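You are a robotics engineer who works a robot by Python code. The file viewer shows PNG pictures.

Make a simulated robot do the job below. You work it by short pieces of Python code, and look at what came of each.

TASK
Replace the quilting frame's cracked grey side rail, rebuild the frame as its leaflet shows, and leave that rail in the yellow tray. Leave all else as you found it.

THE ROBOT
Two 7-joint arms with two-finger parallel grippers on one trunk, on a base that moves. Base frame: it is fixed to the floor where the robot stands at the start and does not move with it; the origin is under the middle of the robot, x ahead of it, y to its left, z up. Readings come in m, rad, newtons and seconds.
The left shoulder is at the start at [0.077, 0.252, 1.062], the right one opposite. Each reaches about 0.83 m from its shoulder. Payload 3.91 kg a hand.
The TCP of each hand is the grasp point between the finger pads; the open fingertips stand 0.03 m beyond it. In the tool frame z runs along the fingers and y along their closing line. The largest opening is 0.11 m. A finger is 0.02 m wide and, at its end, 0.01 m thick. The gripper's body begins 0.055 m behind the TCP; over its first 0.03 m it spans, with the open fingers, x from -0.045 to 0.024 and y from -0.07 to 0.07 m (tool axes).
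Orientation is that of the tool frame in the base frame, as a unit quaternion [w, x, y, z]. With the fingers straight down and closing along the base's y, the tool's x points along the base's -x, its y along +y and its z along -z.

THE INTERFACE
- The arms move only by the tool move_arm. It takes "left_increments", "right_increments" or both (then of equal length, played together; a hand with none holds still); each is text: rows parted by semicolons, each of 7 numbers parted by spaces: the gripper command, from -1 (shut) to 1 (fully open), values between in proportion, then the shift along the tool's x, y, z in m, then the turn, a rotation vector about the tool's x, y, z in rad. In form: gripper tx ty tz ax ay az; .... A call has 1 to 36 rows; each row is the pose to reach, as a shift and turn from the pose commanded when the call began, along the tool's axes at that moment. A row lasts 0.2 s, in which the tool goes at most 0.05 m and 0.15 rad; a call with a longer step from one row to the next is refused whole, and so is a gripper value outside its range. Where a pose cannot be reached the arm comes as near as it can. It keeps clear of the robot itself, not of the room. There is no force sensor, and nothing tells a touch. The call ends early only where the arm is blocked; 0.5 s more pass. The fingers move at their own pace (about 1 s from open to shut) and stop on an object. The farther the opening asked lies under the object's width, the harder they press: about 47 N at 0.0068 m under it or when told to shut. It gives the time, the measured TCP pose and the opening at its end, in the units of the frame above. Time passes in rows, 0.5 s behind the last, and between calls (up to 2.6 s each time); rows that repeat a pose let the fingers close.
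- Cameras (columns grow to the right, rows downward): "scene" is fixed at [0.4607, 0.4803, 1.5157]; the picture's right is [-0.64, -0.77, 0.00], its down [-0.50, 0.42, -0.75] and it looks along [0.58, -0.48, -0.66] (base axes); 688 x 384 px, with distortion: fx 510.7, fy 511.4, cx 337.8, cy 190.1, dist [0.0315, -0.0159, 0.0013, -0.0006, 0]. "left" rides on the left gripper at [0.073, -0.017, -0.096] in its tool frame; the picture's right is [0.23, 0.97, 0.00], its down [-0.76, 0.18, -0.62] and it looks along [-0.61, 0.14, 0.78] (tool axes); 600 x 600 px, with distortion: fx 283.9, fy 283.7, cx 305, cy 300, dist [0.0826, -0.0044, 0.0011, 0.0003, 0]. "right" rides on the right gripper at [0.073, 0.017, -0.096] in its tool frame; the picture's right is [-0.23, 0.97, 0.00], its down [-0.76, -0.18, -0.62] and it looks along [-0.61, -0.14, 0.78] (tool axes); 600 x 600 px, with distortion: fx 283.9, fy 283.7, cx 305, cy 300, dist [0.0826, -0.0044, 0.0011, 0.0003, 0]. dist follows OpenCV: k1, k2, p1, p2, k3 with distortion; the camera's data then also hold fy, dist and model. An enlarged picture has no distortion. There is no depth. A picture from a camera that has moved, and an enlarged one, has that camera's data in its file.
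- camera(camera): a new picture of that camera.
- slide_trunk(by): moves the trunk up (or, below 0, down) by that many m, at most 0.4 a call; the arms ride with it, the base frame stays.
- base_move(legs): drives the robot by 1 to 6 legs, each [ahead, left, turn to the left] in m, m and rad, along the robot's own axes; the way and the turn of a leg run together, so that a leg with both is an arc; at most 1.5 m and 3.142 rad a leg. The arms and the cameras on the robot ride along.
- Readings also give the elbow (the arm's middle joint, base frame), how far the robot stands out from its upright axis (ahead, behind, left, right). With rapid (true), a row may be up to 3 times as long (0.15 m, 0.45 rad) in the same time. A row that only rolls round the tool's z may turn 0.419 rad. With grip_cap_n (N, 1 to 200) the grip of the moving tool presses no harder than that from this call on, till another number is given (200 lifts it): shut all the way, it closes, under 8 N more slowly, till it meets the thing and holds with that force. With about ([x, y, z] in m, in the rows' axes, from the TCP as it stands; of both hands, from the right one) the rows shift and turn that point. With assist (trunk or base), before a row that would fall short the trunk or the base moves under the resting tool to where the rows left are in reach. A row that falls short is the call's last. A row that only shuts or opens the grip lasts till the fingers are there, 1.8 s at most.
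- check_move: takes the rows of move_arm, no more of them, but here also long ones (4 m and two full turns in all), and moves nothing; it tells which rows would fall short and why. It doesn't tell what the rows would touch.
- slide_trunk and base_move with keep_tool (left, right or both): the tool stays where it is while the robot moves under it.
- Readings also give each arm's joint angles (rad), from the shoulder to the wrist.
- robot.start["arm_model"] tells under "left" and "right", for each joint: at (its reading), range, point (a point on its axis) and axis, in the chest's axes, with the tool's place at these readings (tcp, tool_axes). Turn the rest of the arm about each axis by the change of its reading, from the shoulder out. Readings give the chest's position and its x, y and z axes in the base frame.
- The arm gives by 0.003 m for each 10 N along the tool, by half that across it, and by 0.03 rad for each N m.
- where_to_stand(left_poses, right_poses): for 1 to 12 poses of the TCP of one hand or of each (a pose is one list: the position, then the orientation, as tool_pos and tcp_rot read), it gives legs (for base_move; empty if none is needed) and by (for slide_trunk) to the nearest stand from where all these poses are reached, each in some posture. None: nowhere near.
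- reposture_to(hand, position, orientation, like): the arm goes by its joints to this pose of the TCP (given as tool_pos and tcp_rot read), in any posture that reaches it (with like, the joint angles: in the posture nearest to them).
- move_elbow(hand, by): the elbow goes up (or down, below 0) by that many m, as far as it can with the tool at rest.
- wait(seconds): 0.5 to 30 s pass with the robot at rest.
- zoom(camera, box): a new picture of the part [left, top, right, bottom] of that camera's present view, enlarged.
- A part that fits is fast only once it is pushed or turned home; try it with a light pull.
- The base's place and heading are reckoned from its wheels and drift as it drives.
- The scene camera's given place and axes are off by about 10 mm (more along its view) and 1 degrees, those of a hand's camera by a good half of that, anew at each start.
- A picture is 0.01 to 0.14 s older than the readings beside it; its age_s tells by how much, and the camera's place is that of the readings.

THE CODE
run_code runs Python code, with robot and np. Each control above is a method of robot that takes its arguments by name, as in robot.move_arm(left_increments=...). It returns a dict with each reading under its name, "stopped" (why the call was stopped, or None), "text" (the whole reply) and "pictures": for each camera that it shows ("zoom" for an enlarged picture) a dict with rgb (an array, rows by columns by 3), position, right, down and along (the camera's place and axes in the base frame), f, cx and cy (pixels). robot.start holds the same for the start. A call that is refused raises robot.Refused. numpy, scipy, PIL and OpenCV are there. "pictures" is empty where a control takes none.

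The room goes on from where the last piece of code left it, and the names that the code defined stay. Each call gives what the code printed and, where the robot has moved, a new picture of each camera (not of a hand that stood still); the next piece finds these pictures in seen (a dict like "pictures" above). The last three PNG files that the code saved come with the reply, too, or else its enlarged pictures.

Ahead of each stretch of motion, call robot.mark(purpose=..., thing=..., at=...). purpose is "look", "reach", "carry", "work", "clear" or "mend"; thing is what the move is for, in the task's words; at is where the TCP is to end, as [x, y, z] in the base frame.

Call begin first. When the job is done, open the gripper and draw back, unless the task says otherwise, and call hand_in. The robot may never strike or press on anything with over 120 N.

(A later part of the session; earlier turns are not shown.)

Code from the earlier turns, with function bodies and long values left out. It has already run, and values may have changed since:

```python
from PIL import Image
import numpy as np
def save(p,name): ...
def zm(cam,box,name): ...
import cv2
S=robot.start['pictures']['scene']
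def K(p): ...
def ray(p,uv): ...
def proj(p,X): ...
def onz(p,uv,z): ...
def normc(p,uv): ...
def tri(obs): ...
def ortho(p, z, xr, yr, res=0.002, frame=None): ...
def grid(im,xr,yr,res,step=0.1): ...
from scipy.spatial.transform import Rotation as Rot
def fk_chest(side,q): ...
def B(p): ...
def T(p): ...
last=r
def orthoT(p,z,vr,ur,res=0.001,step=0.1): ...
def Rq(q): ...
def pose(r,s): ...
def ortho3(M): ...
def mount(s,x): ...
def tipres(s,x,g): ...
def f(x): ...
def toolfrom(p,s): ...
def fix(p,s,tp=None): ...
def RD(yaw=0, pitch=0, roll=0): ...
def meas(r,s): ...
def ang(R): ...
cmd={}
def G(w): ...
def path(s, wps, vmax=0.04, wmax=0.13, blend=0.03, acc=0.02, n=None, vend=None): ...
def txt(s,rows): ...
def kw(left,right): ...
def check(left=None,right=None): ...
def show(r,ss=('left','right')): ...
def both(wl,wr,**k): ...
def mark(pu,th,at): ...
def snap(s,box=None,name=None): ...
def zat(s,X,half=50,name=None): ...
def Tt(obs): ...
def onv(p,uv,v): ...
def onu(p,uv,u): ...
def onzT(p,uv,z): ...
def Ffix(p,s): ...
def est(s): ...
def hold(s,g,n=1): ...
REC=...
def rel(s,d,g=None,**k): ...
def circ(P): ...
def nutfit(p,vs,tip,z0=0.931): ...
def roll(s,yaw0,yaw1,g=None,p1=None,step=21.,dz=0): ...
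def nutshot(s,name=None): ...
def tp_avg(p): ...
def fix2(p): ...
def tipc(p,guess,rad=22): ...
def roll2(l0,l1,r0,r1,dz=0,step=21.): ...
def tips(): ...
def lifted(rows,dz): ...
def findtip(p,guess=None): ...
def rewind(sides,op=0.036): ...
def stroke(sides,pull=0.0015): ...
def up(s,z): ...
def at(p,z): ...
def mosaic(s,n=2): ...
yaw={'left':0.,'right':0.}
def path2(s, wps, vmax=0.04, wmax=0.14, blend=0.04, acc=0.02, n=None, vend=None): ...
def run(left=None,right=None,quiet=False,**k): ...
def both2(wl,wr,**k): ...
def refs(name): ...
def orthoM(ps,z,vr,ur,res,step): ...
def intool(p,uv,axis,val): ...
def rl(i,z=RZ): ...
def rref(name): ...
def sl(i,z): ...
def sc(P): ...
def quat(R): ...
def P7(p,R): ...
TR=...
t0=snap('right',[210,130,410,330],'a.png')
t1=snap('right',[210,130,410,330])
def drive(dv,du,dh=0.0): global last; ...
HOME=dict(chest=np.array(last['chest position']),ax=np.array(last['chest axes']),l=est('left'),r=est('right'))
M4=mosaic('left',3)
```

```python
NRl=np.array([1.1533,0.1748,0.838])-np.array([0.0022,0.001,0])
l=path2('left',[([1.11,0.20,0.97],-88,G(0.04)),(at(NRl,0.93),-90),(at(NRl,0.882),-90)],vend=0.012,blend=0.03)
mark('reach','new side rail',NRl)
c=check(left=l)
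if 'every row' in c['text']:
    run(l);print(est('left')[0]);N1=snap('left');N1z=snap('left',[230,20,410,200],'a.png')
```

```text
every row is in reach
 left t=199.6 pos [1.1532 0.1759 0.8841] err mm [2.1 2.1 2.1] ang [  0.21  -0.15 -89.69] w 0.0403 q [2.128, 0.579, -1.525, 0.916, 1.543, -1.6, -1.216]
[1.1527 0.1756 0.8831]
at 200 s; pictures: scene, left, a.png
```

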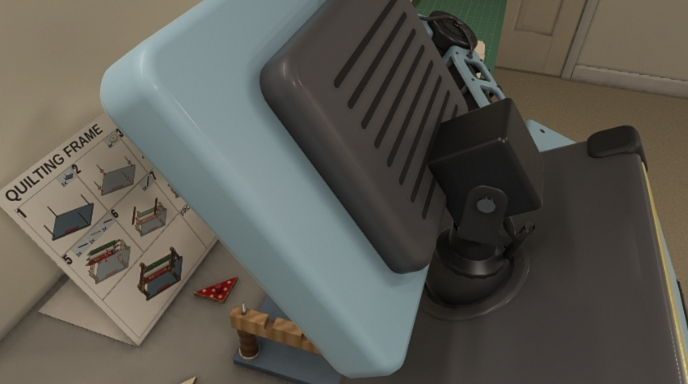

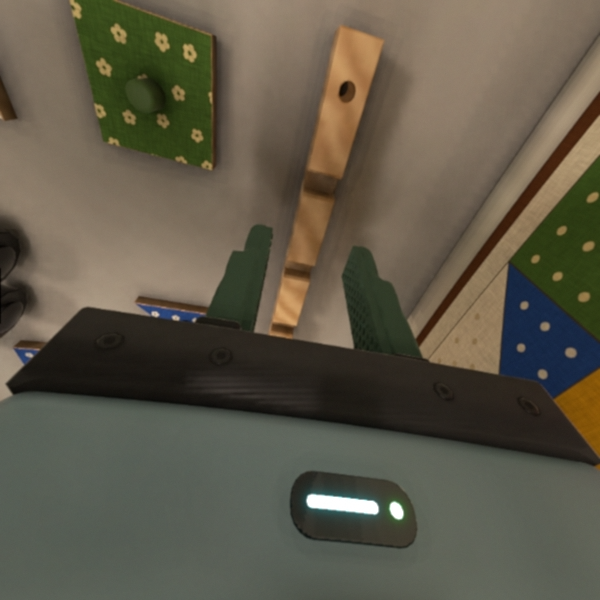

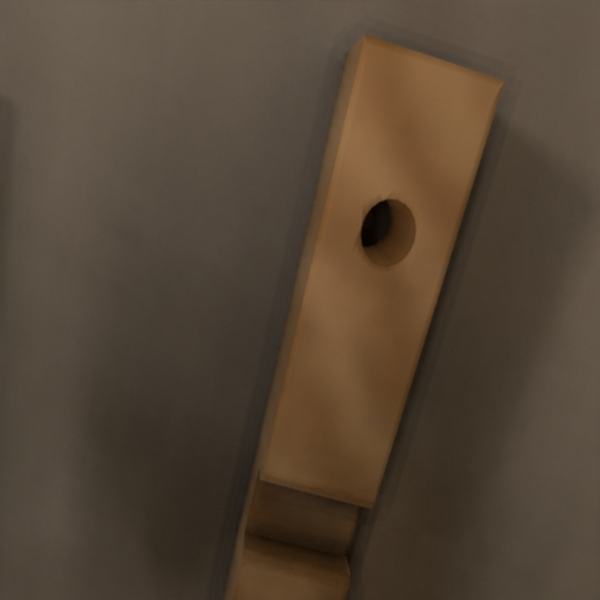

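```python
Nf=fix2(N1z);h_=onzT(Nf,(388,233),0.8285)[0];e=onzT(Nf,[(365,38),(503,81),(261,479),(374,508)],0.8285);e2=onzT(fix2(N1),[(273,325),(296,329)],0.8285)
print(h_,e,e2)
cur=est('left')[0]
tgt=cmd['left'][0]+[np.mean([e[2:,0].mean(),h_[0]])-cur[0],h_[1]-0.0672-cur[1],0];tgt[2]=0.8375;print(tgt)
l=path2('left',[(at(tgt,0.86),-90,G(0.036)),(tgt,-90,G(0.034))],vmax=0.02,acc=0.01,blend=0.01)
run(l+[(l[-1][0],l[-1][1],-1)])
N2=snap('left',[290,30,410,150],'a.png');print(est('left')[0])
```

```text
[1.1531 0.2409 0.8285] [[1.1444 0.2582 0.8285]
 [1.1618 0.2584 0.8285]
 [1.1442 0.2076 0.8285]
 [1.162  0.2076 0.8285]] [[1.1446 0.0969 0.8285]
 [1.1622 0.0969 0.8285]]
[1.1516 0.1719 0.8375]
 left t=201.4 pos [1.1529 0.1725 0.8387] err mm [1.3 0.6 1.2] ang [  0.21  -0.15 -89.69] w 0.0174 q [2.051, 0.572, -1.52, 0.906, 1.515, -1.532, -1.218]
[1.1527 0.1729 0.8397]
at 201 s; pictures: scene, left, a.png
```

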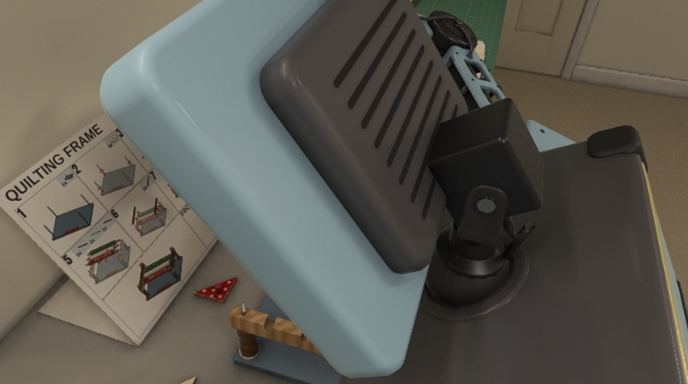

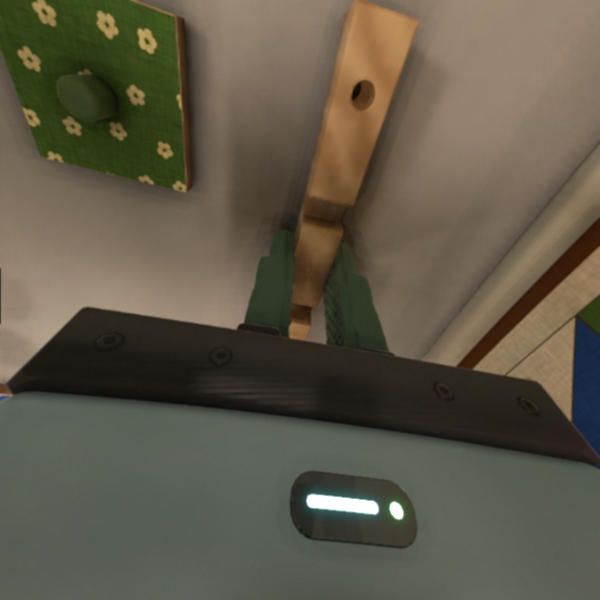

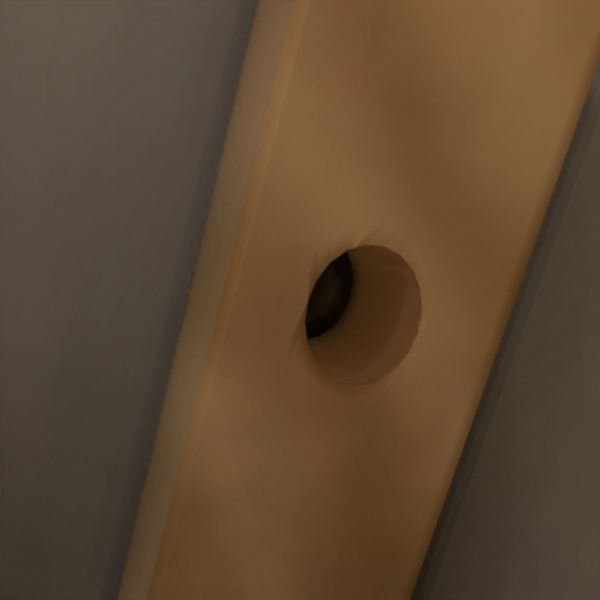

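```python
mark('carry','new side rail',[0.762,-0.515,0.92])
l=path2('left',[(up('left',0.93),-90),([1.06,0.12,1.02],-60),([0.99,0.05,1.04],0)])
check(left=l);run(l)
N3=snap('left',[290,30,410,150],'a.png')
ax=np.array(last['chest axes'])[1];dh=np.arctan2(-HOME['ax'][1][0],HOME['ax'][1][1])-np.arctan2(-ax[0],ax[1])
d=T(HOME['chest']-np.array(last['chest position']));print(d,dh)
r=drive(d[0],d[1],0.0)
```

```text
every row is in reach
 left t=205.1 pos [0.9935 0.0522 1.0412] err mm [3.5 2.2 1.2] ang [-0.58  0.06  0.07] w 0.0173 q [2.442, 0.719, -1.489, 1.693, 1.85, -1.815, 1.035]
[-0.1971 -0.2108  0.0018] -0.0036891343409456434
t: 207.9
left_tool_pos: [0.752, 0.319, 1.0409]
left_tcp_rot: [0.001, -0.291, 0.957, -0.003]
left_width: 0.0173
left_joint angles: [2.443, 0.717, -1.489, 1.693, 1.848, -1.817, 1.033]
left_elbow: [0.474, 0.4215, 1.1483]
right_tool_pos: [0.9889, -0.1694, 1.0407]
right_tcp_rot: [-0.001, -0.291, 0.957, 0.0]
right_width: 0.0403
right_joint angles: [2.471, 1.1, -1.457, 1.934, -1.267, 1.897, -2.26]
right_elbow: [0.9325, -0.4533, 1.1224]
trunk travel left (down, up): [-0.326, 0.189]
robot x, y, heading: [0.4389, -0.142, 0.572]
stands out: [0.564, 0.312, 0.518, 0.605]
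chest position: [0.4877, -0.1047, 1.0726]
chest axes: [[0.7092, 0.4615, -0.533], [-0.5453, 0.8382, 0.0002], [0.4468, 0.2905, 0.8461]]
heading change -0.04611609676267825
left [ 0.8017 -0.1542  1.0418] [-0.1909 -0.2054  0.0007] [-0.28 -0.02 -0.09] -0.04611609676267825
right [ 0.7266 -0.692   1.0413] [-0.1914 -0.2055 -0.0004] [ 0.04  0.13 -0.09] 0.1652557310302836
at 208 s; pictures: scene, right, left, a.png
```

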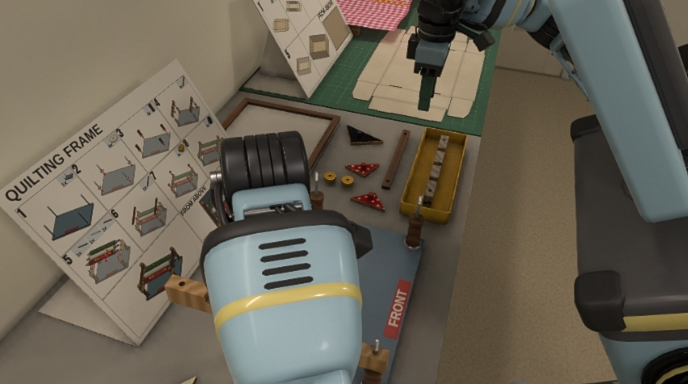

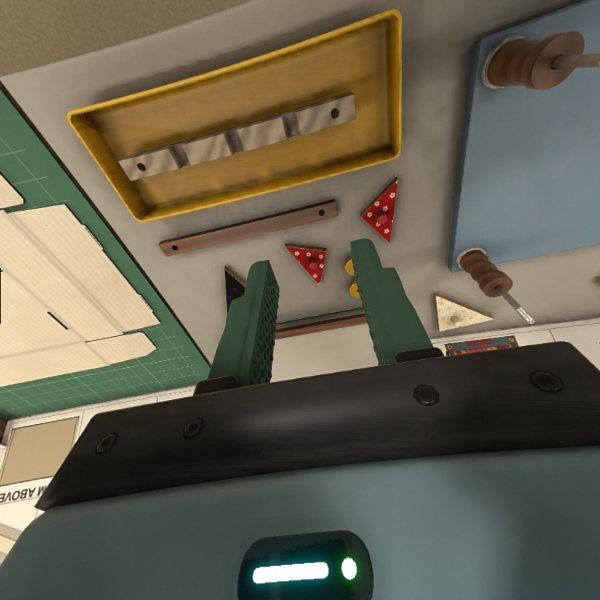

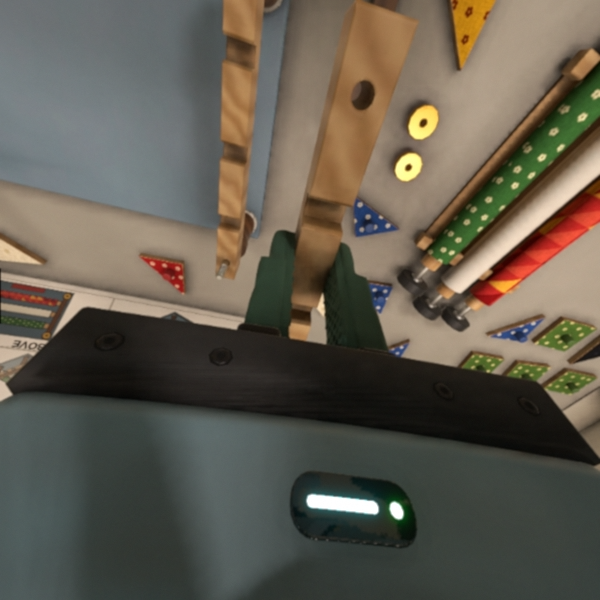

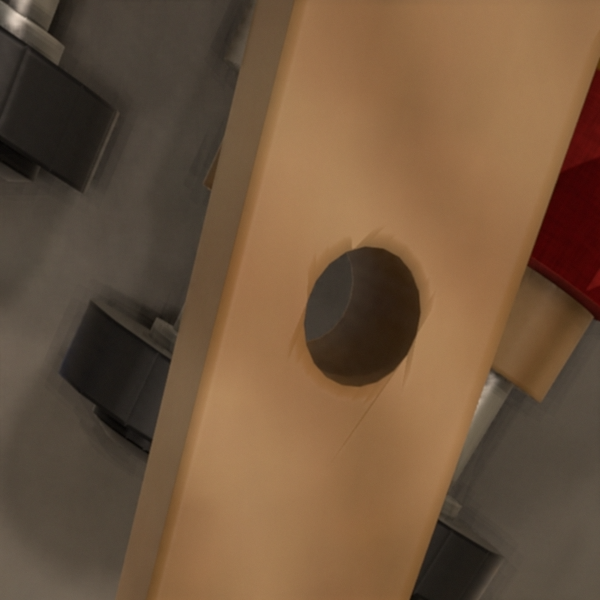

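```python
Mr=mosaic('right',3)
vr=(0.62,0.98);ur=(-0.95,-0.5);res=0.0005
def orthoRaw(ps,z,vr,ur,res):
    acc=None
    for p in ps:
        im=ortho(fix2(p),z,vr,ur,res,frame=B)
        q=dict(fix2(p));q['rgb']=np.full_like(p['rgb'],255);m=ortho(q,z,vr,ur,res,frame=B).min(2)>=254
        if acc is None: acc=np.zeros_like(im)
        acc[m]=im[m]
    return acc
a=orthoRaw(REC['pre_drive']['r'],0.808,vr,ur,res);b=orthoRaw(Mr,0.808,vr,ur,res)
Image.fromarray(np.hstack([a,b])).save('a.png')
def match(a,b,v,u,half=40,sr=24):
    r=int((vr[1]-v)/res);c=int((ur[1]-u)/res)
    ga=cv2.cvtColor(a,cv2.COLOR_RGB2GRAY).astype(np.float32);gb=cv2.cvtColor(b,cv2.COLOR_RGB2GRAY).astype(np.float32)
    t=ga[r-half:r+half,c-half:c+half];s=gb[r-half-sr:r+half+sr,c-half-sr:c+half+sr]
    m=cv2.matchTemplate(s,t,cv2.TM_CCOEFF_NORMED);m2=cv2.resize(m,None,fx=5,fy=5,interpolation=cv2.INTER_CUBIC)
    y,x=np.unravel_index(m2.argmax(),m2.shape);y=(y+.5)/5-.5;x=(x+.5)/5-.5
    return np.array([-(y-sr)*res,-(x-sr)*res])*1000,m.max()
for v,u in ((0.80,-0.615),(0.83,-0.72),(0.781,-0.68),(0.781,-0.885),(0.69,-0.655),(0.69,-0.845),(0.945,-0.55),(0.895,-0.538)):
    try: print(v,u,match(a,b,v,u))
    except Exception as ex: print(ex)
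```

```text
0.8 -0.615 (array([-1. ,  0.1]), np.float32(0.9851572))
0.83 -0.72 (array([-1. ,  0.5]), np.float32(0.99249774))
0.781 -0.68 (array([-0.9,  0.3]), np.float32(0.9792344))
0.781 -0.885 (array([-0.5,  1.1]), np.float32(0.9954052))
0.69 -0.655 (array([-1. , -0.7]), np.float32(0.97287816))
0.69 -0.845 (array([-0.7,  0.3]), np.float32(0.9709364))
0.945 -0.55 (array([-1.6,  0.1]), np.float32(0.9945269))
0.895 -0.538 (array([-1.7, -0.3]), np.float32(0.9875938))
at 208 s; pictures: a.png
```

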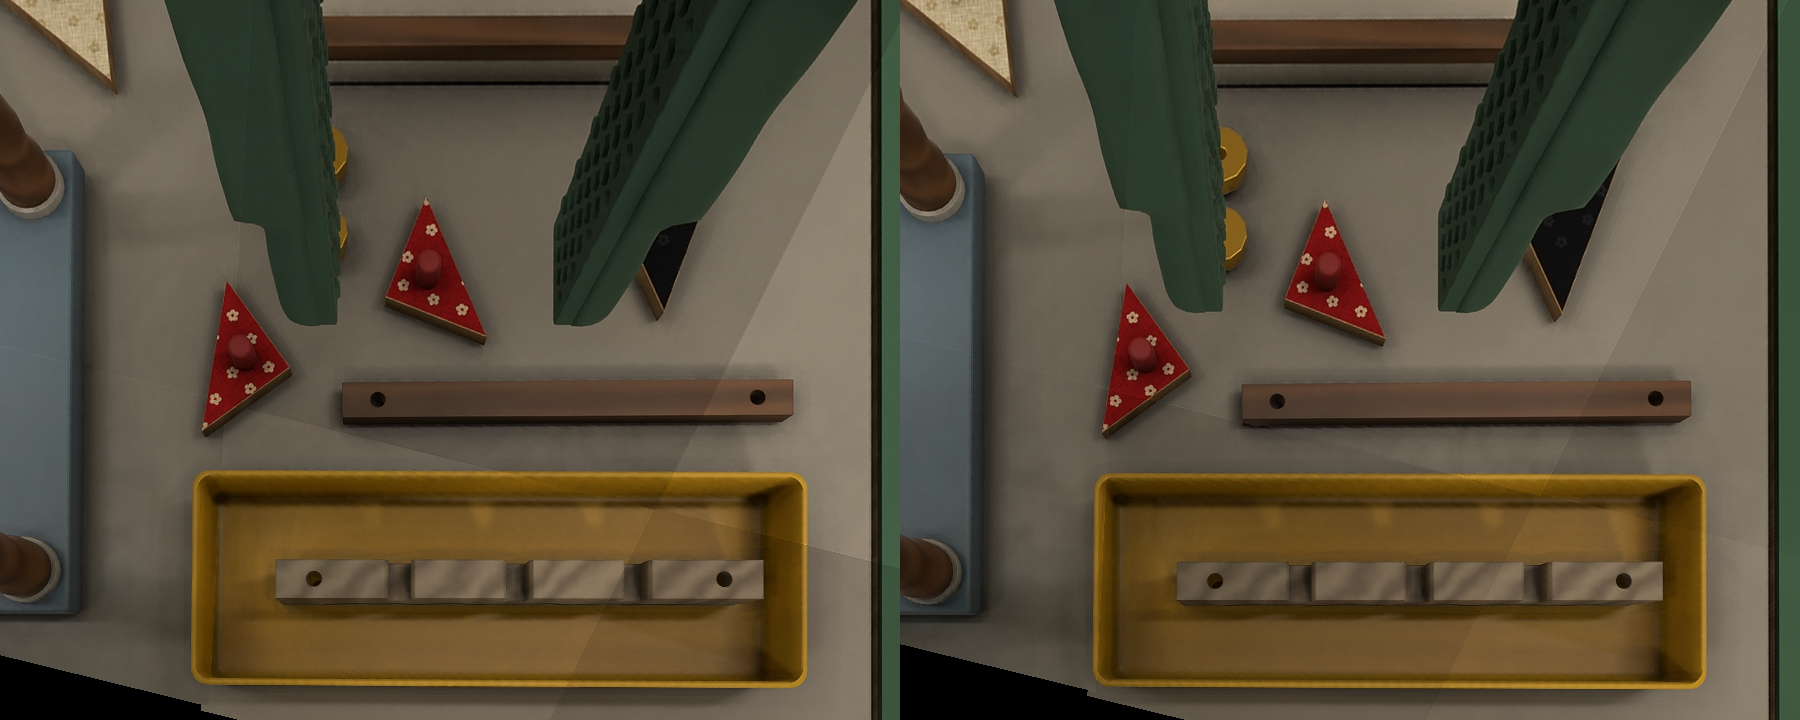

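```python
DR=np.array([-0.001,0,0])
OFFL=np.array([0.0025,0.0012,0.0003])
pre=np.array([0.761,-0.482,1.0])-OFFL
l=path2('left',[(at(pre,1.025)+[0,0.04,0],-0.4),(pre,-0.4)],vend=0.012)
c=check(left=l);run(l);print(est('left')[0],ang(est('left')[1]))
V1=snap('left');Vf=fix2(V1)
uvF=proj(Vf,B([0.693,-0.5143,0.9368]))[0];uvB=proj(Vf,B([0.883,-0.5159,0.9368]))[0];print(uvF,uvB)
VF=snap('left',[uvF[0]-40,uvF[1]-40,uvF[0]+40,uvF[1]+40],'a.png');VB=snap('left',[uvB[0]-40,uvB[1]-40,uvB[0]+40,uvB[1]+40],'b.png')
VH=snap('left',[290,30,410,150],'c.png')
```

```text
every row is in reach
 left t=210.7 pos [ 0.7602 -0.4845  1.0028] err mm [ 1.7 -1.3  3.1] ang [-0.47  0.02 -0.44] w 0.0173 q [2.429, -0.14, -1.539, 1.215, 1.85, -1.653, 1.377]
[ 0.7599 -0.4842  1.0025] [-0.507   0.046  -0.4763]
[278.466   65.1639] [240.708  348.7384]
at 211 s; pictures: scene, left, a.png, b.png, c.png
```

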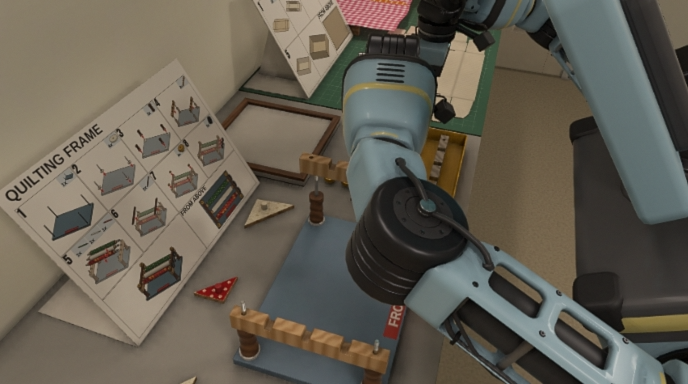

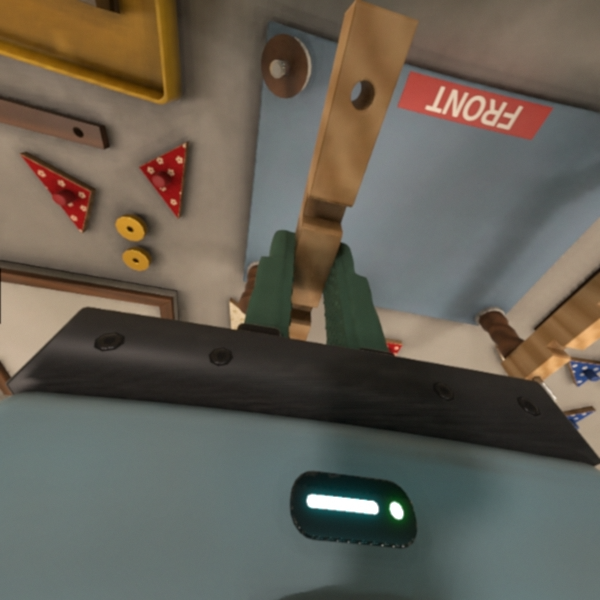

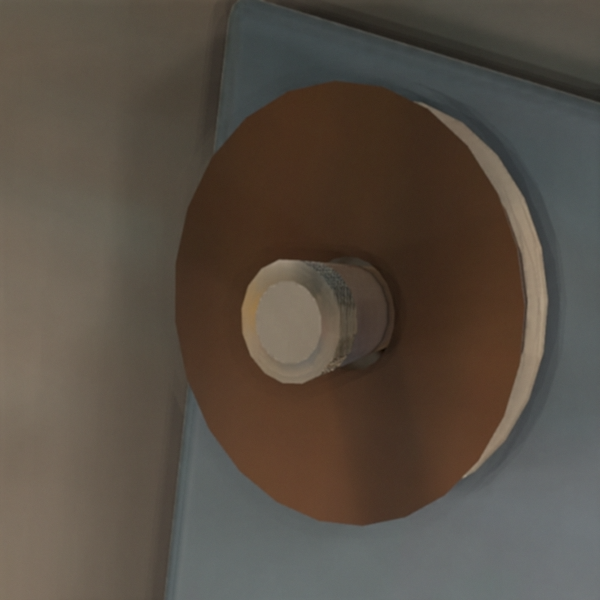

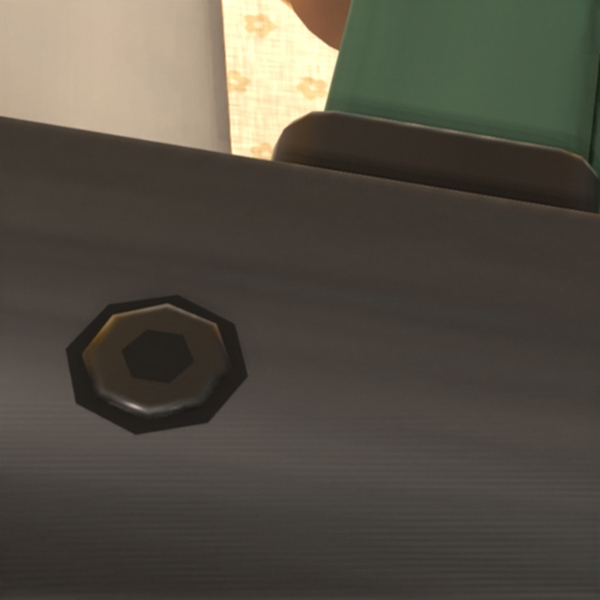

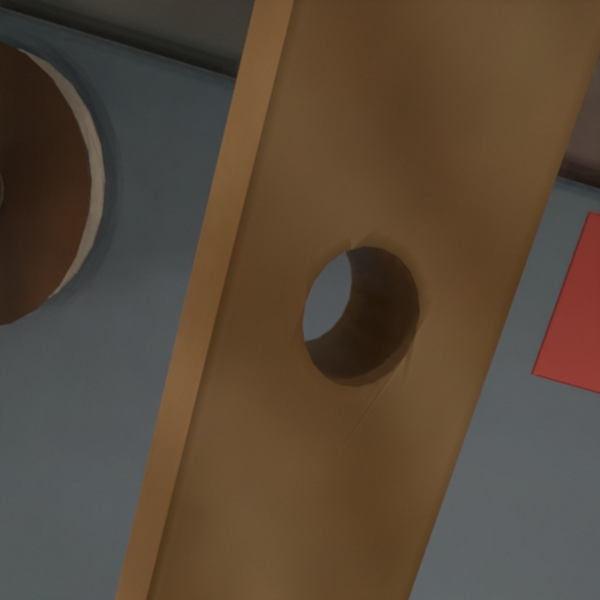

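```python
e_t,e_R=est('left')
rod=onzT(fix2(VF),(289,322),0.9368)[0];print('rod',rod)
print('leg top',onzT(fix2(VF),(350,303),0.879))
ht=intool(VH,(361,316),2,0.0107)[0];print('hole top in tool',ht)
hb=intool(VH,[(351,287)],2,0.0412)[0];print('hole bottom far edge',hb)
print('edges',intool(VH,[(295,0),(598,35),(148,598),(408,598)],2,0.0107))
Z1=snap('left',[270,170,390,340],'a.png');Z2=snap('left',[200,10,320,290],'b.png');Z3=snap('right',[480,270,580,370],'c.png')
print('base edge',onzT(Vf,[(264,40),(246,270)],0.813))
```

```text
rod [ 0.6945 -0.515   0.9368]
leg top [[ 0.694  -0.5153  0.879 ]]
hole top in tool [0.0671 0.0001 0.0107]
hole bottom far edge [0.0677 0.0038 0.0412]
edges [[ 0.0799 -0.0086  0.0107]
 [ 0.0825  0.0085  0.0107]
 [ 0.0486 -0.0086  0.0107]
 [ 0.0527  0.0088  0.0107]]
base edge [[ 0.6851 -0.5365  0.813 ]
 [ 0.886  -0.5328  0.813 ]]
at 211 s; pictures: a.png, b.png, c.png
```

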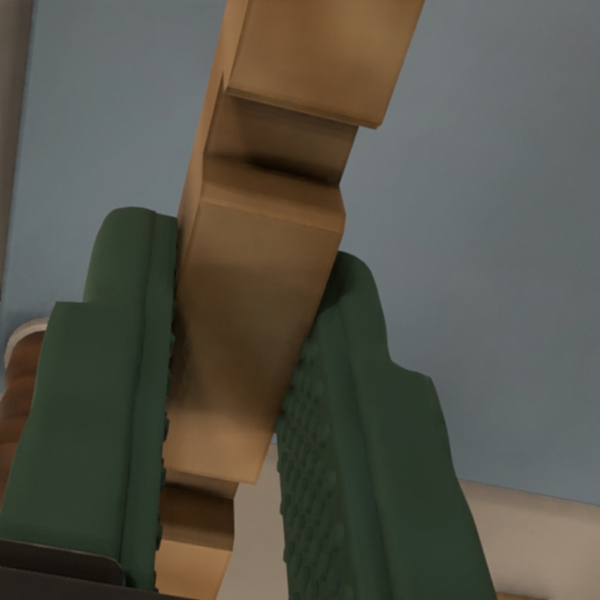

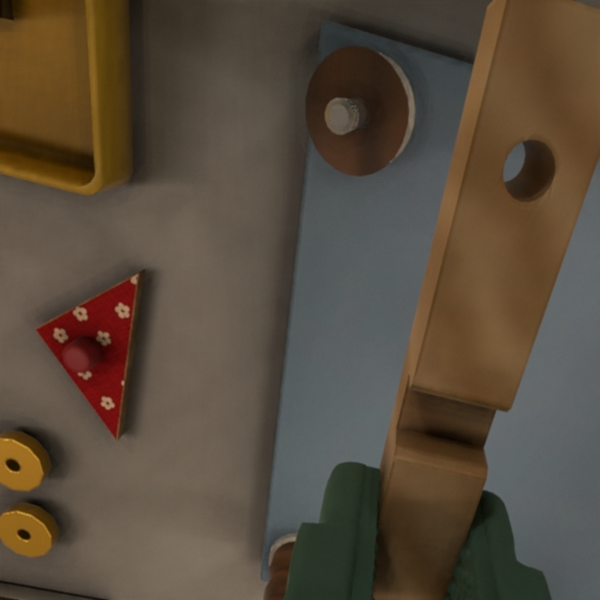

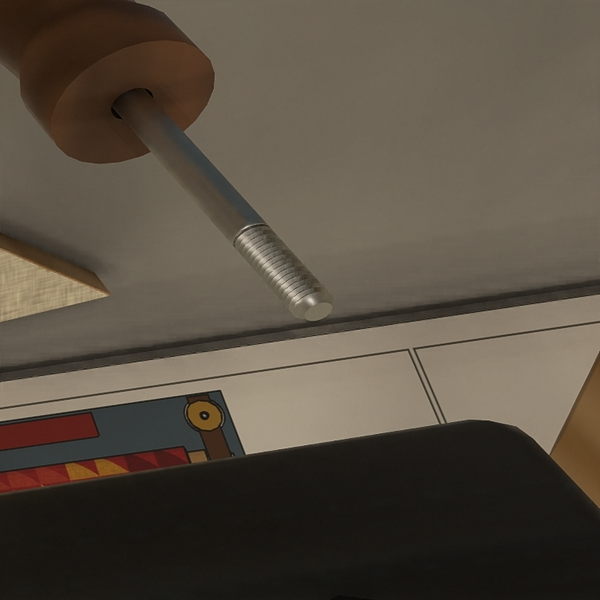

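```python
def edgepts(p,x0,y0,x1,y1,n=30,w=12,fn=lambda im:im[...,2]-im[...,0]):
    g=cv2.GaussianBlur(fn(np.asarray(p['rgb']).astype(np.float32)),(0,0),1.0)
    d=np.array([x1-x0,y1-y0],float);nn=np.array([-d[1],d[0]])/np.linalg.norm(d);out=[]
    for t in np.linspace(0,1,n):
        c=np.array([x0,y0])+d*t;s=np.arange(-w,w,0.25);P=(c+s[:,None]*nn).astype(np.float32)
        v=cv2.remap(g,P[None,:,0].copy(),P[None,:,1].copy(),cv2.INTER_CUBIC)[0];k=np.argmax(np.abs(np.convolve(np.diff(v),np.ones(5),'same')));out.append(P[k])
    return np.array(out)
def linefit(P,i,j):
    c=np.polyfit(P[:,i],P[:,j],1);r=P[:,j]-np.polyval(c,P[:,i]);m=np.abs(r)<2*r.std()+1e-5;c=np.polyfit(P[m,i],P[m,j],1);return np.degrees(np.arctan(c[0])).round(2),P[m].mean(0),r[m].std().round(5)
P=onzT(fix2(Z2),edgepts(Z2,302,185,266,530),0.813);print('right edge',linefit(P,0,1))
Zb=snap('left',[380,280,540,400],'a.png')
P=onzT(Vf,edgepts(V1,375,307,475,322,w=5),0.813);print('back edge',linefit(P,1,0))
P=onzT(Vf,edgepts(V1,410,62,595,110,w=5),0.813);print('front edge',linefit(P,1,0))
print('BR by right cam',onzT(fix2(Z3),(318,312),0.9368))
Zs=robot.zoom(camera='scene',box=[285,140,375,230])['pictures']['zoom'];save(Zs,'b.png')
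```

```text
right edge (np.float64(-0.03), array([ 0.7879, -0.5352,  0.813 ]), np.float64(0.00011))
back edge (np.float64(0.03), array([ 0.9031, -0.2932,  0.813 ]), np.float64(0.00048))
front edge (np.float64(0.07), array([ 0.6743, -0.3518,  0.813 ]), np.float64(0.00014))
BR by right cam [[ 0.8778 -0.5208  0.9368]]
at 211 s; pictures: a.png, b.png
```

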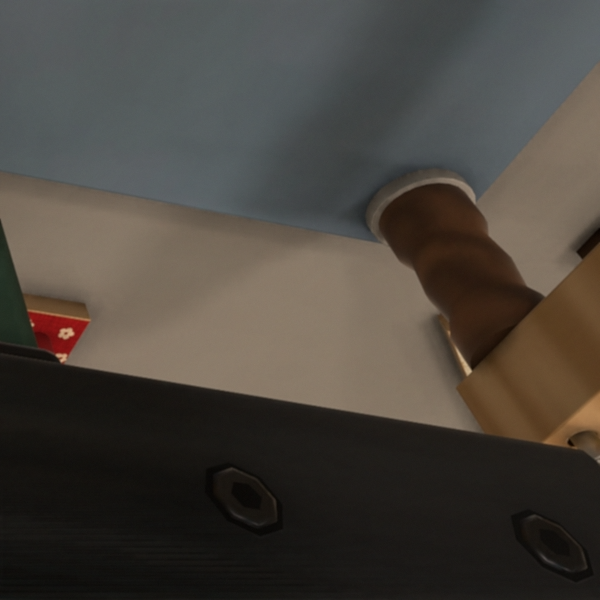

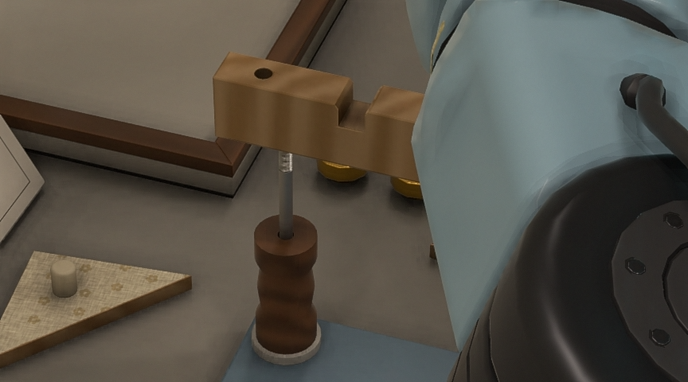

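```python
gray=lambda im:im.mean(2)
A=intool(VH,edgepts(VH,592,50,410,595),2,0.0107);print('left edge near',A.mean(0),linefit(A,0,1))
Bq=intool(Z1,edgepts(Z1,420,10,384,118,w=8),2,0.0107);print(Bq.mean(0))
Cq=intool(Z1,edgepts(Z1,271,435,259,475,w=8),2,0.0107);print(Cq.mean(0))
Dq=intool(Z1,edgepts(Z1,231,555,219,595,w=8),2,0.0107);print(Dq.mean(0))
print(linefit(np.vstack([A,Bq,Cq,Dq]),0,1))
# cap strip held on its rods earlier, same camera
cz=REC['cap6']['left']['z'];A=intool(cz[0],edgepts(cz[0],543,5,352,595),2,0.0225);Bq=intool(cz[1],edgepts(cz[1],500,5,428,240),2,0.0225);Cq=intool(cz[1],edgepts(cz[1],352,470,312,595,w=6),2,0.0225)
print(A.mean(0),Bq.mean(0),Cq.mean(0),linefit(np.vstack([A,Bq,Cq]),0,1),ang(REC['cap6']['left']['est'][1]))
```

```text
left edge near [0.0683 0.0088 0.0107] (np.float64(0.27), array([0.0683, 0.0088, 0.0107]), np.float64(2e-05))
[0.0412 0.0087 0.0107]
[-0.0133  0.0085  0.0107]
[-0.0374  0.0084  0.0107]
(np.float64(0.24), array([0.0161, 0.0086, 0.0107]), np.float64(3e-05))
[0.0658 0.0085 0.0225] [0.0259 0.0086 0.0225] [-0.0211  0.0088  0.0225] (np.float64(-0.16), array([0.0239, 0.0086, 0.0225]), np.float64(4e-05)) [-0.3937  0.0223 -0.3556]
at 211 s; pictures: none, as the robot has not moved
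```

```python
def Rfix(y,roll=0,pitch=0): return Rot.from_euler('x',roll,degrees=True).as_matrix()@Rot.from_euler('y',pitch,degrees=True).as_matrix()@RD(y)
RN=Rfix(0.15,0.4)
p=cmd['left'][0]+np.array([0.7618,-0.5149,0.9855])-est('left')[0]
run(path('left',[(p,RN)],vmax=0.012,acc=0.008));e=est('left');print(e[0],ang(e[1]))
Z2b=snap('left',[200,10,320,290],'a.png');Z3b=snap('right',[480,270,580,370],'c.png')
Zs=robot.zoom(camera='scene',box=[285,140,375,230])['pictures']['zoom'];save(Zs,'b.png')
```

```text
left t=211.8 pos [ 0.7609 -0.4959  0.9936] err mm [ 0.5 18.1 10.9] ang [-0.33  0.1   0.07] w 0.0173 q [2.386, -0.182, -1.515, 1.168, 1.801, -1.67, 1.382]
[ 0.761  -0.4964  0.9938] [-0.3256  0.1415 -0.012 ]
at 212 s; pictures: scene, left, a.png, c.png, b.png
```

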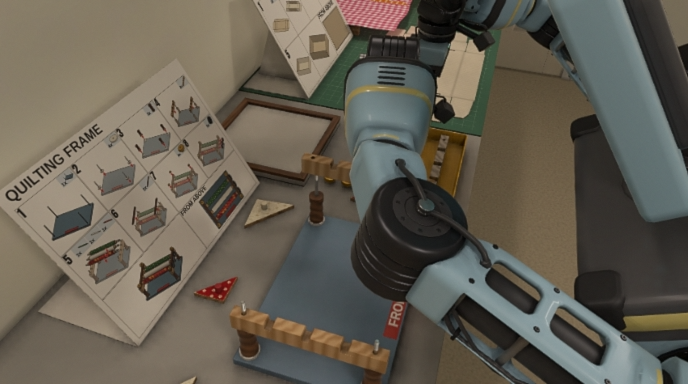

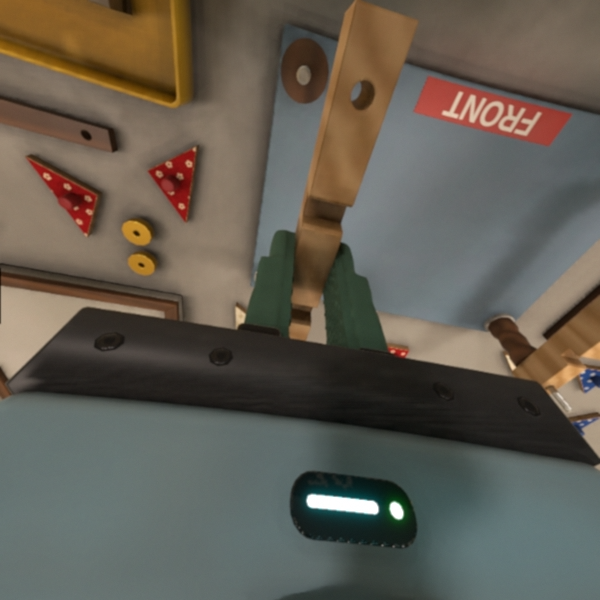

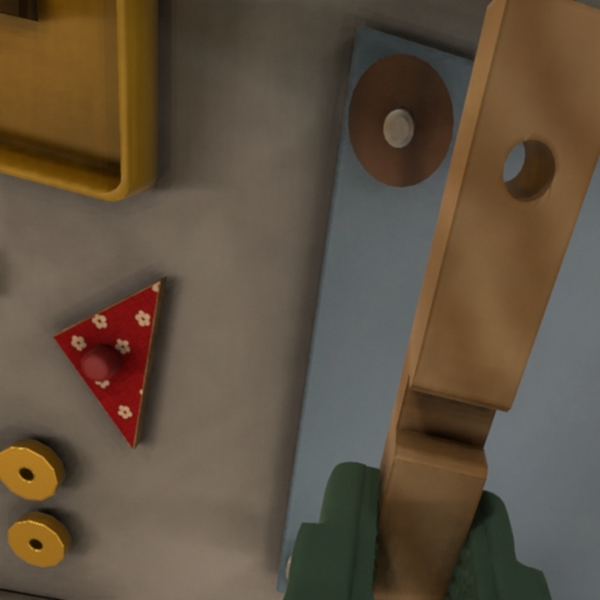

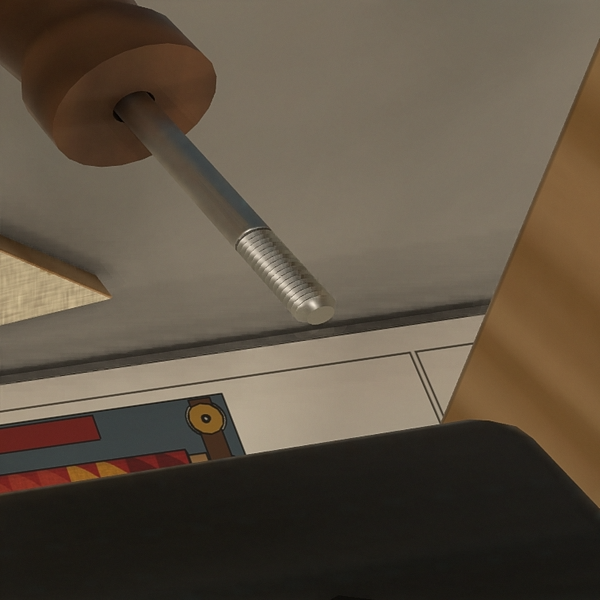

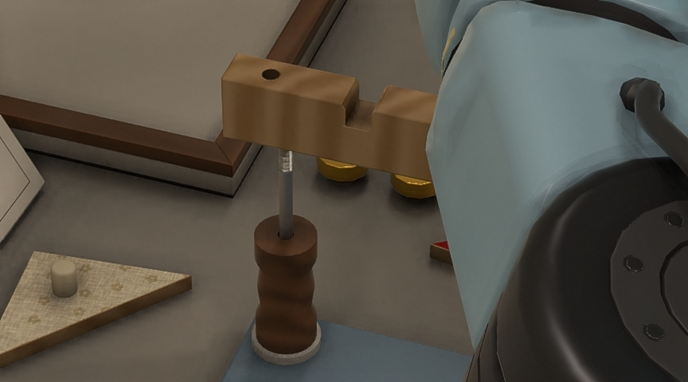

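```python
print(last['text'])
```

```text
t: 211.8
left_tool_pos: [0.9081, 0.0128, 0.9936]
left_tcp_rot: [0.0, -0.292, 0.956, -0.003]
left_width: 0.0173
left_joint angles: [2.386, -0.182, -1.515, 1.168, 1.801, -1.67, 1.382]
left_elbow: [0.6725, 0.2079, 1.1457]
left hand out of reach, approached as far as the arm can: row 3 (row 3: the arm would meet the robot's body; short by 0.008 m and 0.0 rad)
right_tool_pos: [0.989, -0.1694, 1.0405]
right_tcp_rot: [-0.001, -0.291, 0.957, 0.0]
right_width: 0.0403
right_joint angles: [2.47, 1.1, -1.459, 1.934, -1.267, 1.897, -2.262]
right_elbow: [0.9349, -0.4544, 1.1237]
left joints allow a turn about the tool's z of: [4.363, 0.0]
trunk travel left (down, up): [-0.326, 0.189]
robot x, y, heading: [0.4388, -0.1422, 0.572]
stands out: [0.523, 0.311, 0.316, 0.605]
chest position: [0.4869, -0.1047, 1.0736]
chest axes: [[0.7092, 0.4615, -0.5329], [-0.5453, 0.8382, 0.0], [0.4467, 0.2906, 0.8462]]
at 212 s; pictures: none, as the robot has not moved
```

```python
e=est('left');cmd['left']=(e[0]-OFFL,Rfix(0.0,0.15));yaw['left']=0.0
check(left=[(np.array([0.7593,-0.516,0.985]),RN,-1),(np.array([0.7593,-0.516,0.92]),RN,-1)])
print(robot.where_to_stand(left_poses=[P7([0.762,-0.53,0.99],RD(0)),P7([0.762,-0.53,0.915],RD(0))])['text'])
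for u in (-0.48,-0.46,-0.44,-0.42):
    print(u);check(left=[(np.array([0.7593,u,0.985]),RN,-1),(np.array([0.7593,u,0.915]),RN,-1)])
```

```text
left hand would fall short: row 1, 2 (row 1: the arm would meet the robot's body; short by 0.02 m and 0.0 rad; another posture of the arm reaches the last pose; with assist the robot looks for a place from which the rows are in reach)
legs: [[0.075, -0.075, 0.0]]
by: 0.0
-0.48
every row is in reach
-0.46
every row is in reach
-0.44
every row is in reach
-0.42
every row is in reach
at 212 s; pictures: scene
```

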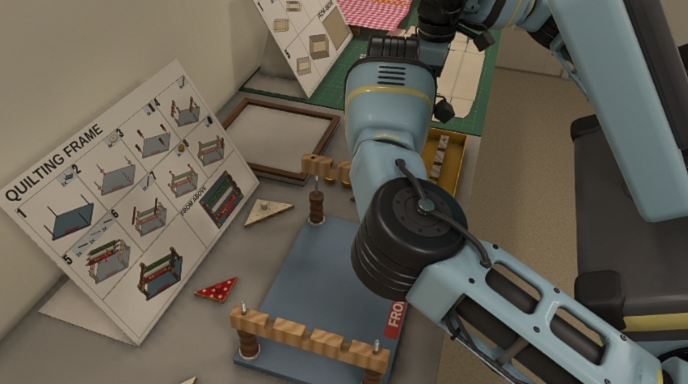

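```python
mark('carry','new side rail',[0.762,-0.515,0.985])
er=est('right');ax=np.array(last['chest axes'])[1];h=np.arctan2(-ax[0],ax[1])
r=robot.base_move(legs=[[0.0,-0.07,0.0]],keep_tool='left');last=r;print(r['text'])
ax=np.array(last['chest axes'])[1];dH=np.arctan2(-ax[0],ax[1])-h
e=est('right');Rz=Rot.from_euler('z',dH).as_matrix();cmd['right']=(e[0]+Rz@(cmd['right'][0]-er[0]),Rz@cmd['right'][1]);yaw['right']+=np.degrees(dH)
e=est('left');print(e[0],ang(e[1]),np.degrees(dH))
V1=snap('left');Vf=fix2(V1)
uvF=proj(Vf,B([0.6945,-0.515,0.9368]))[0]
VF=snap('left',[uvF[0]-40,uvF[1]-40,uvF[0]+40,uvF[1]+40],'a.png');Z2=snap('left',[200,10,320,290],'b.png')
```

```text
t: 214.0
left_tool_pos: [0.9073, 0.0144, 0.9939]
left_tcp_rot: [0.0, -0.292, 0.956, -0.003]
left_width: 0.0173
left_joint angles: [2.365, 0.042, -1.492, 1.431, 1.794, -1.682, 1.428]
left_elbow: [0.6833, 0.2236, 1.1409]
right_tool_pos: [1.0274, -0.2265, 1.041]
right_tcp_rot: [-0.001, -0.291, 0.957, 0.0]
right_width: 0.0403
right_joint angles: [2.47, 1.1, -1.459, 1.934, -1.267, 1.897, -2.262]
right_elbow: [0.971, -0.5105, 1.1239]
trunk travel left (down, up): [-0.326, 0.188]
robot x, y, heading: [0.4719, -0.1991, 0.58]
stands out: [0.523, 0.311, 0.313, 0.605]
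chest position: [0.5247, -0.1614, 1.0731]
chest axes: [[0.7093, 0.4613, -0.533], [-0.5454, 0.8382, -0.0004], [0.4465, 0.291, 0.8461]]
[ 0.761  -0.4942  0.9939] [-0.3645  0.1179  0.0025] 0.0048026001363048925
at 214 s; pictures: scene, right, a.png, b.png
```

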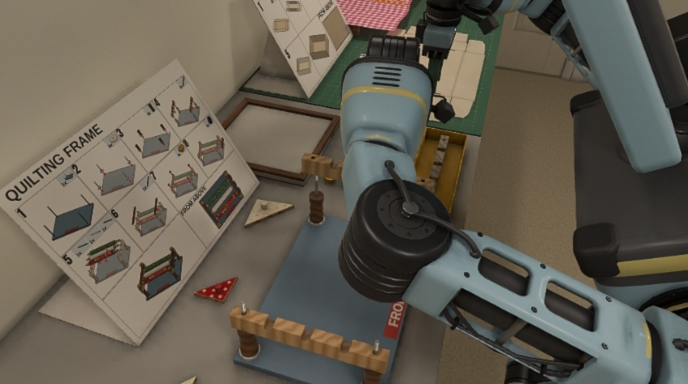

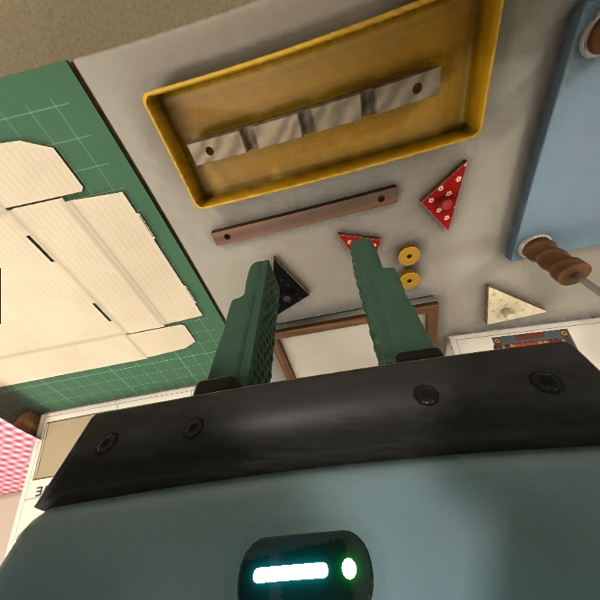

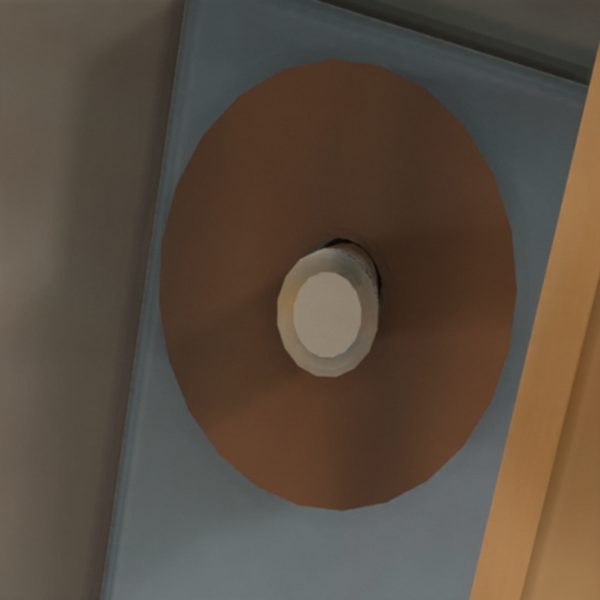

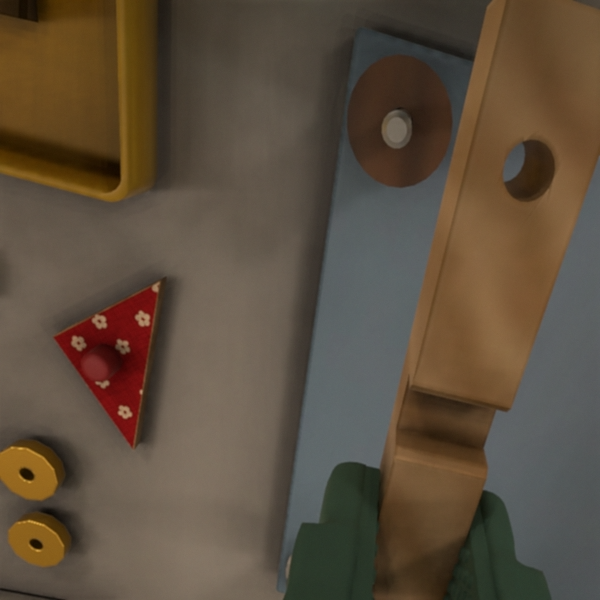

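```python
e=est('left');rod=onzT(fix2(VF),(328,314),0.9368)[0];print('rod',rod,intool(VF,(328,314),2,e[0][2]-0.9368))
P=onzT(fix2(Z2),edgepts(Z2,333,200,288,530),0.813);print('right edge',linefit(P,0,1))
cmd['left']=(e[0].copy(),e[1].copy());yaw['left']=0.
RN=Rfix(0.2,0.0,0.0)
goal=np.array([rod[0]+0.0673,rod[1]+0.0001,0.9845]);print(goal)
l=path('left',[(goal,RN)],vmax=0.008,acc=0.006);check(left=l)
run(l);e=est('left');print(e[0],ang(e[1]))
Z2b=snap('left',[200,10,320,290],'a.png');Z3b=snap('right',[500,230,600,350],'c.png')
Zs=robot.zoom(camera='scene',box=[285,140,375,230])['pictures']['zoom'];save(Zs,'b.png')
```

```text
rod [ 0.695  -0.5136  0.9368] [[ 0.0659 -0.019   0.0571]]
right edge (np.float64(-0.06), array([ 0.7874, -0.5335,  0.813 ]), np.float64(0.00013))
[ 0.7623 -0.5135  0.9845]
every row is in reach
 left t=215.1 pos [ 0.7627 -0.5139  0.9865] err mm [ 0.5 -0.4  2. ] ang [-0.07 -0.22  0.07] w 0.0173 q [2.353, -0.016, -1.503, 1.377, 1.773, -1.672, 1.426]
[ 0.7629 -0.5139  0.986 ] [-0.0815 -0.1832 -0.0176]
at 215 s; pictures: scene, left, a.png, c.png, b.png
```

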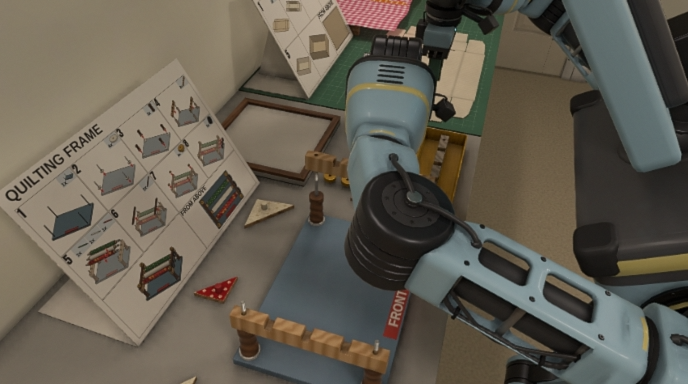

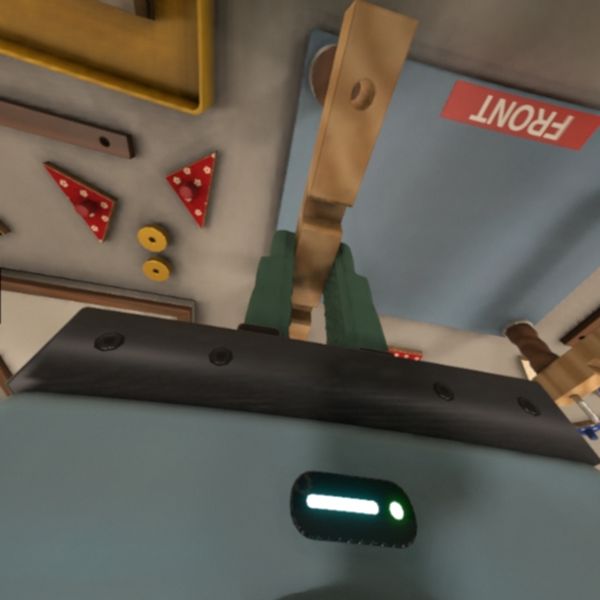

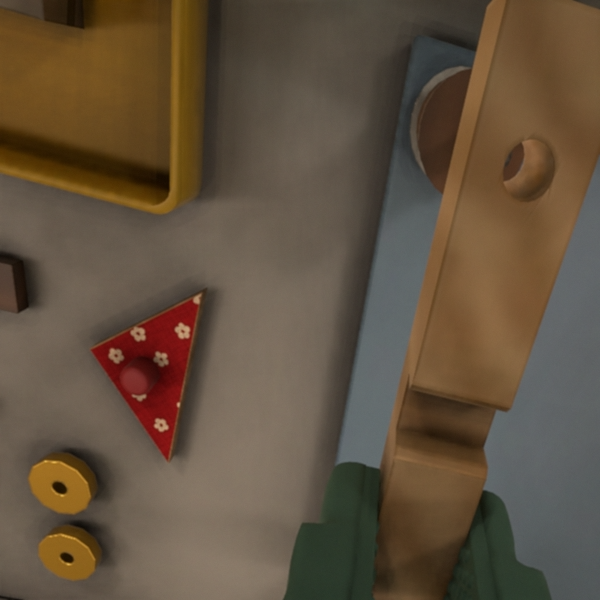

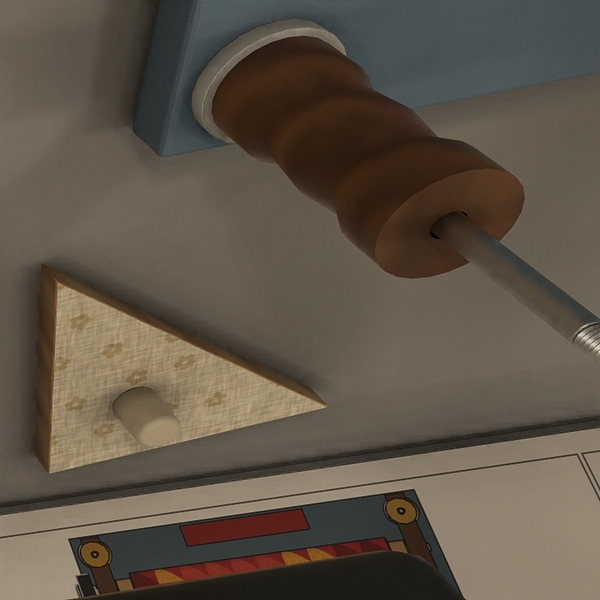

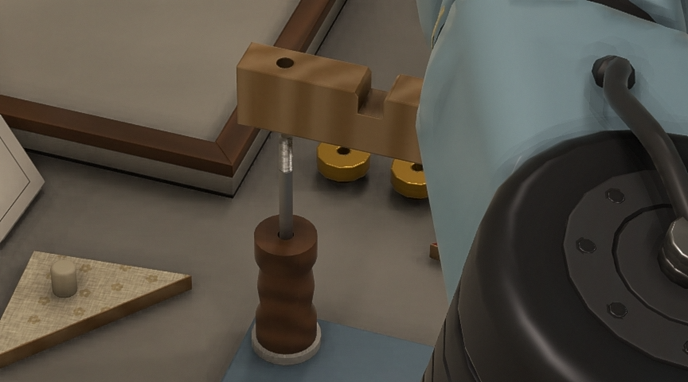

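```python
mark('work','new side rail',[0.762,-0.514,0.92])
g=goal+[-0.0003,0.0002,0]
run(path('left',[(at(g,0.9715),RN)],vmax=0.003,acc=0.004));e=est('left');print(e[0],ang(e[1]))
VH=snap('left',[290,30,410,150],'a.png')
Zs=robot.zoom(camera='scene',box=[285,140,375,230])['pictures']['zoom'];save(Zs,'b.png')
```

```text
left t=216.6 pos [ 0.7616 -0.5131  0.9719] err mm [-0.4  0.2  0.4] ang [-0.18 -0.19  0.07] w 0.0173 q [2.33, -0.014, -1.515, 1.393, 1.754, -1.653, 1.433]
[ 0.7619 -0.5134  0.9716] [-0.1278 -0.1638  0.0527]
at 217 s; pictures: scene, left, a.png, b.png
```

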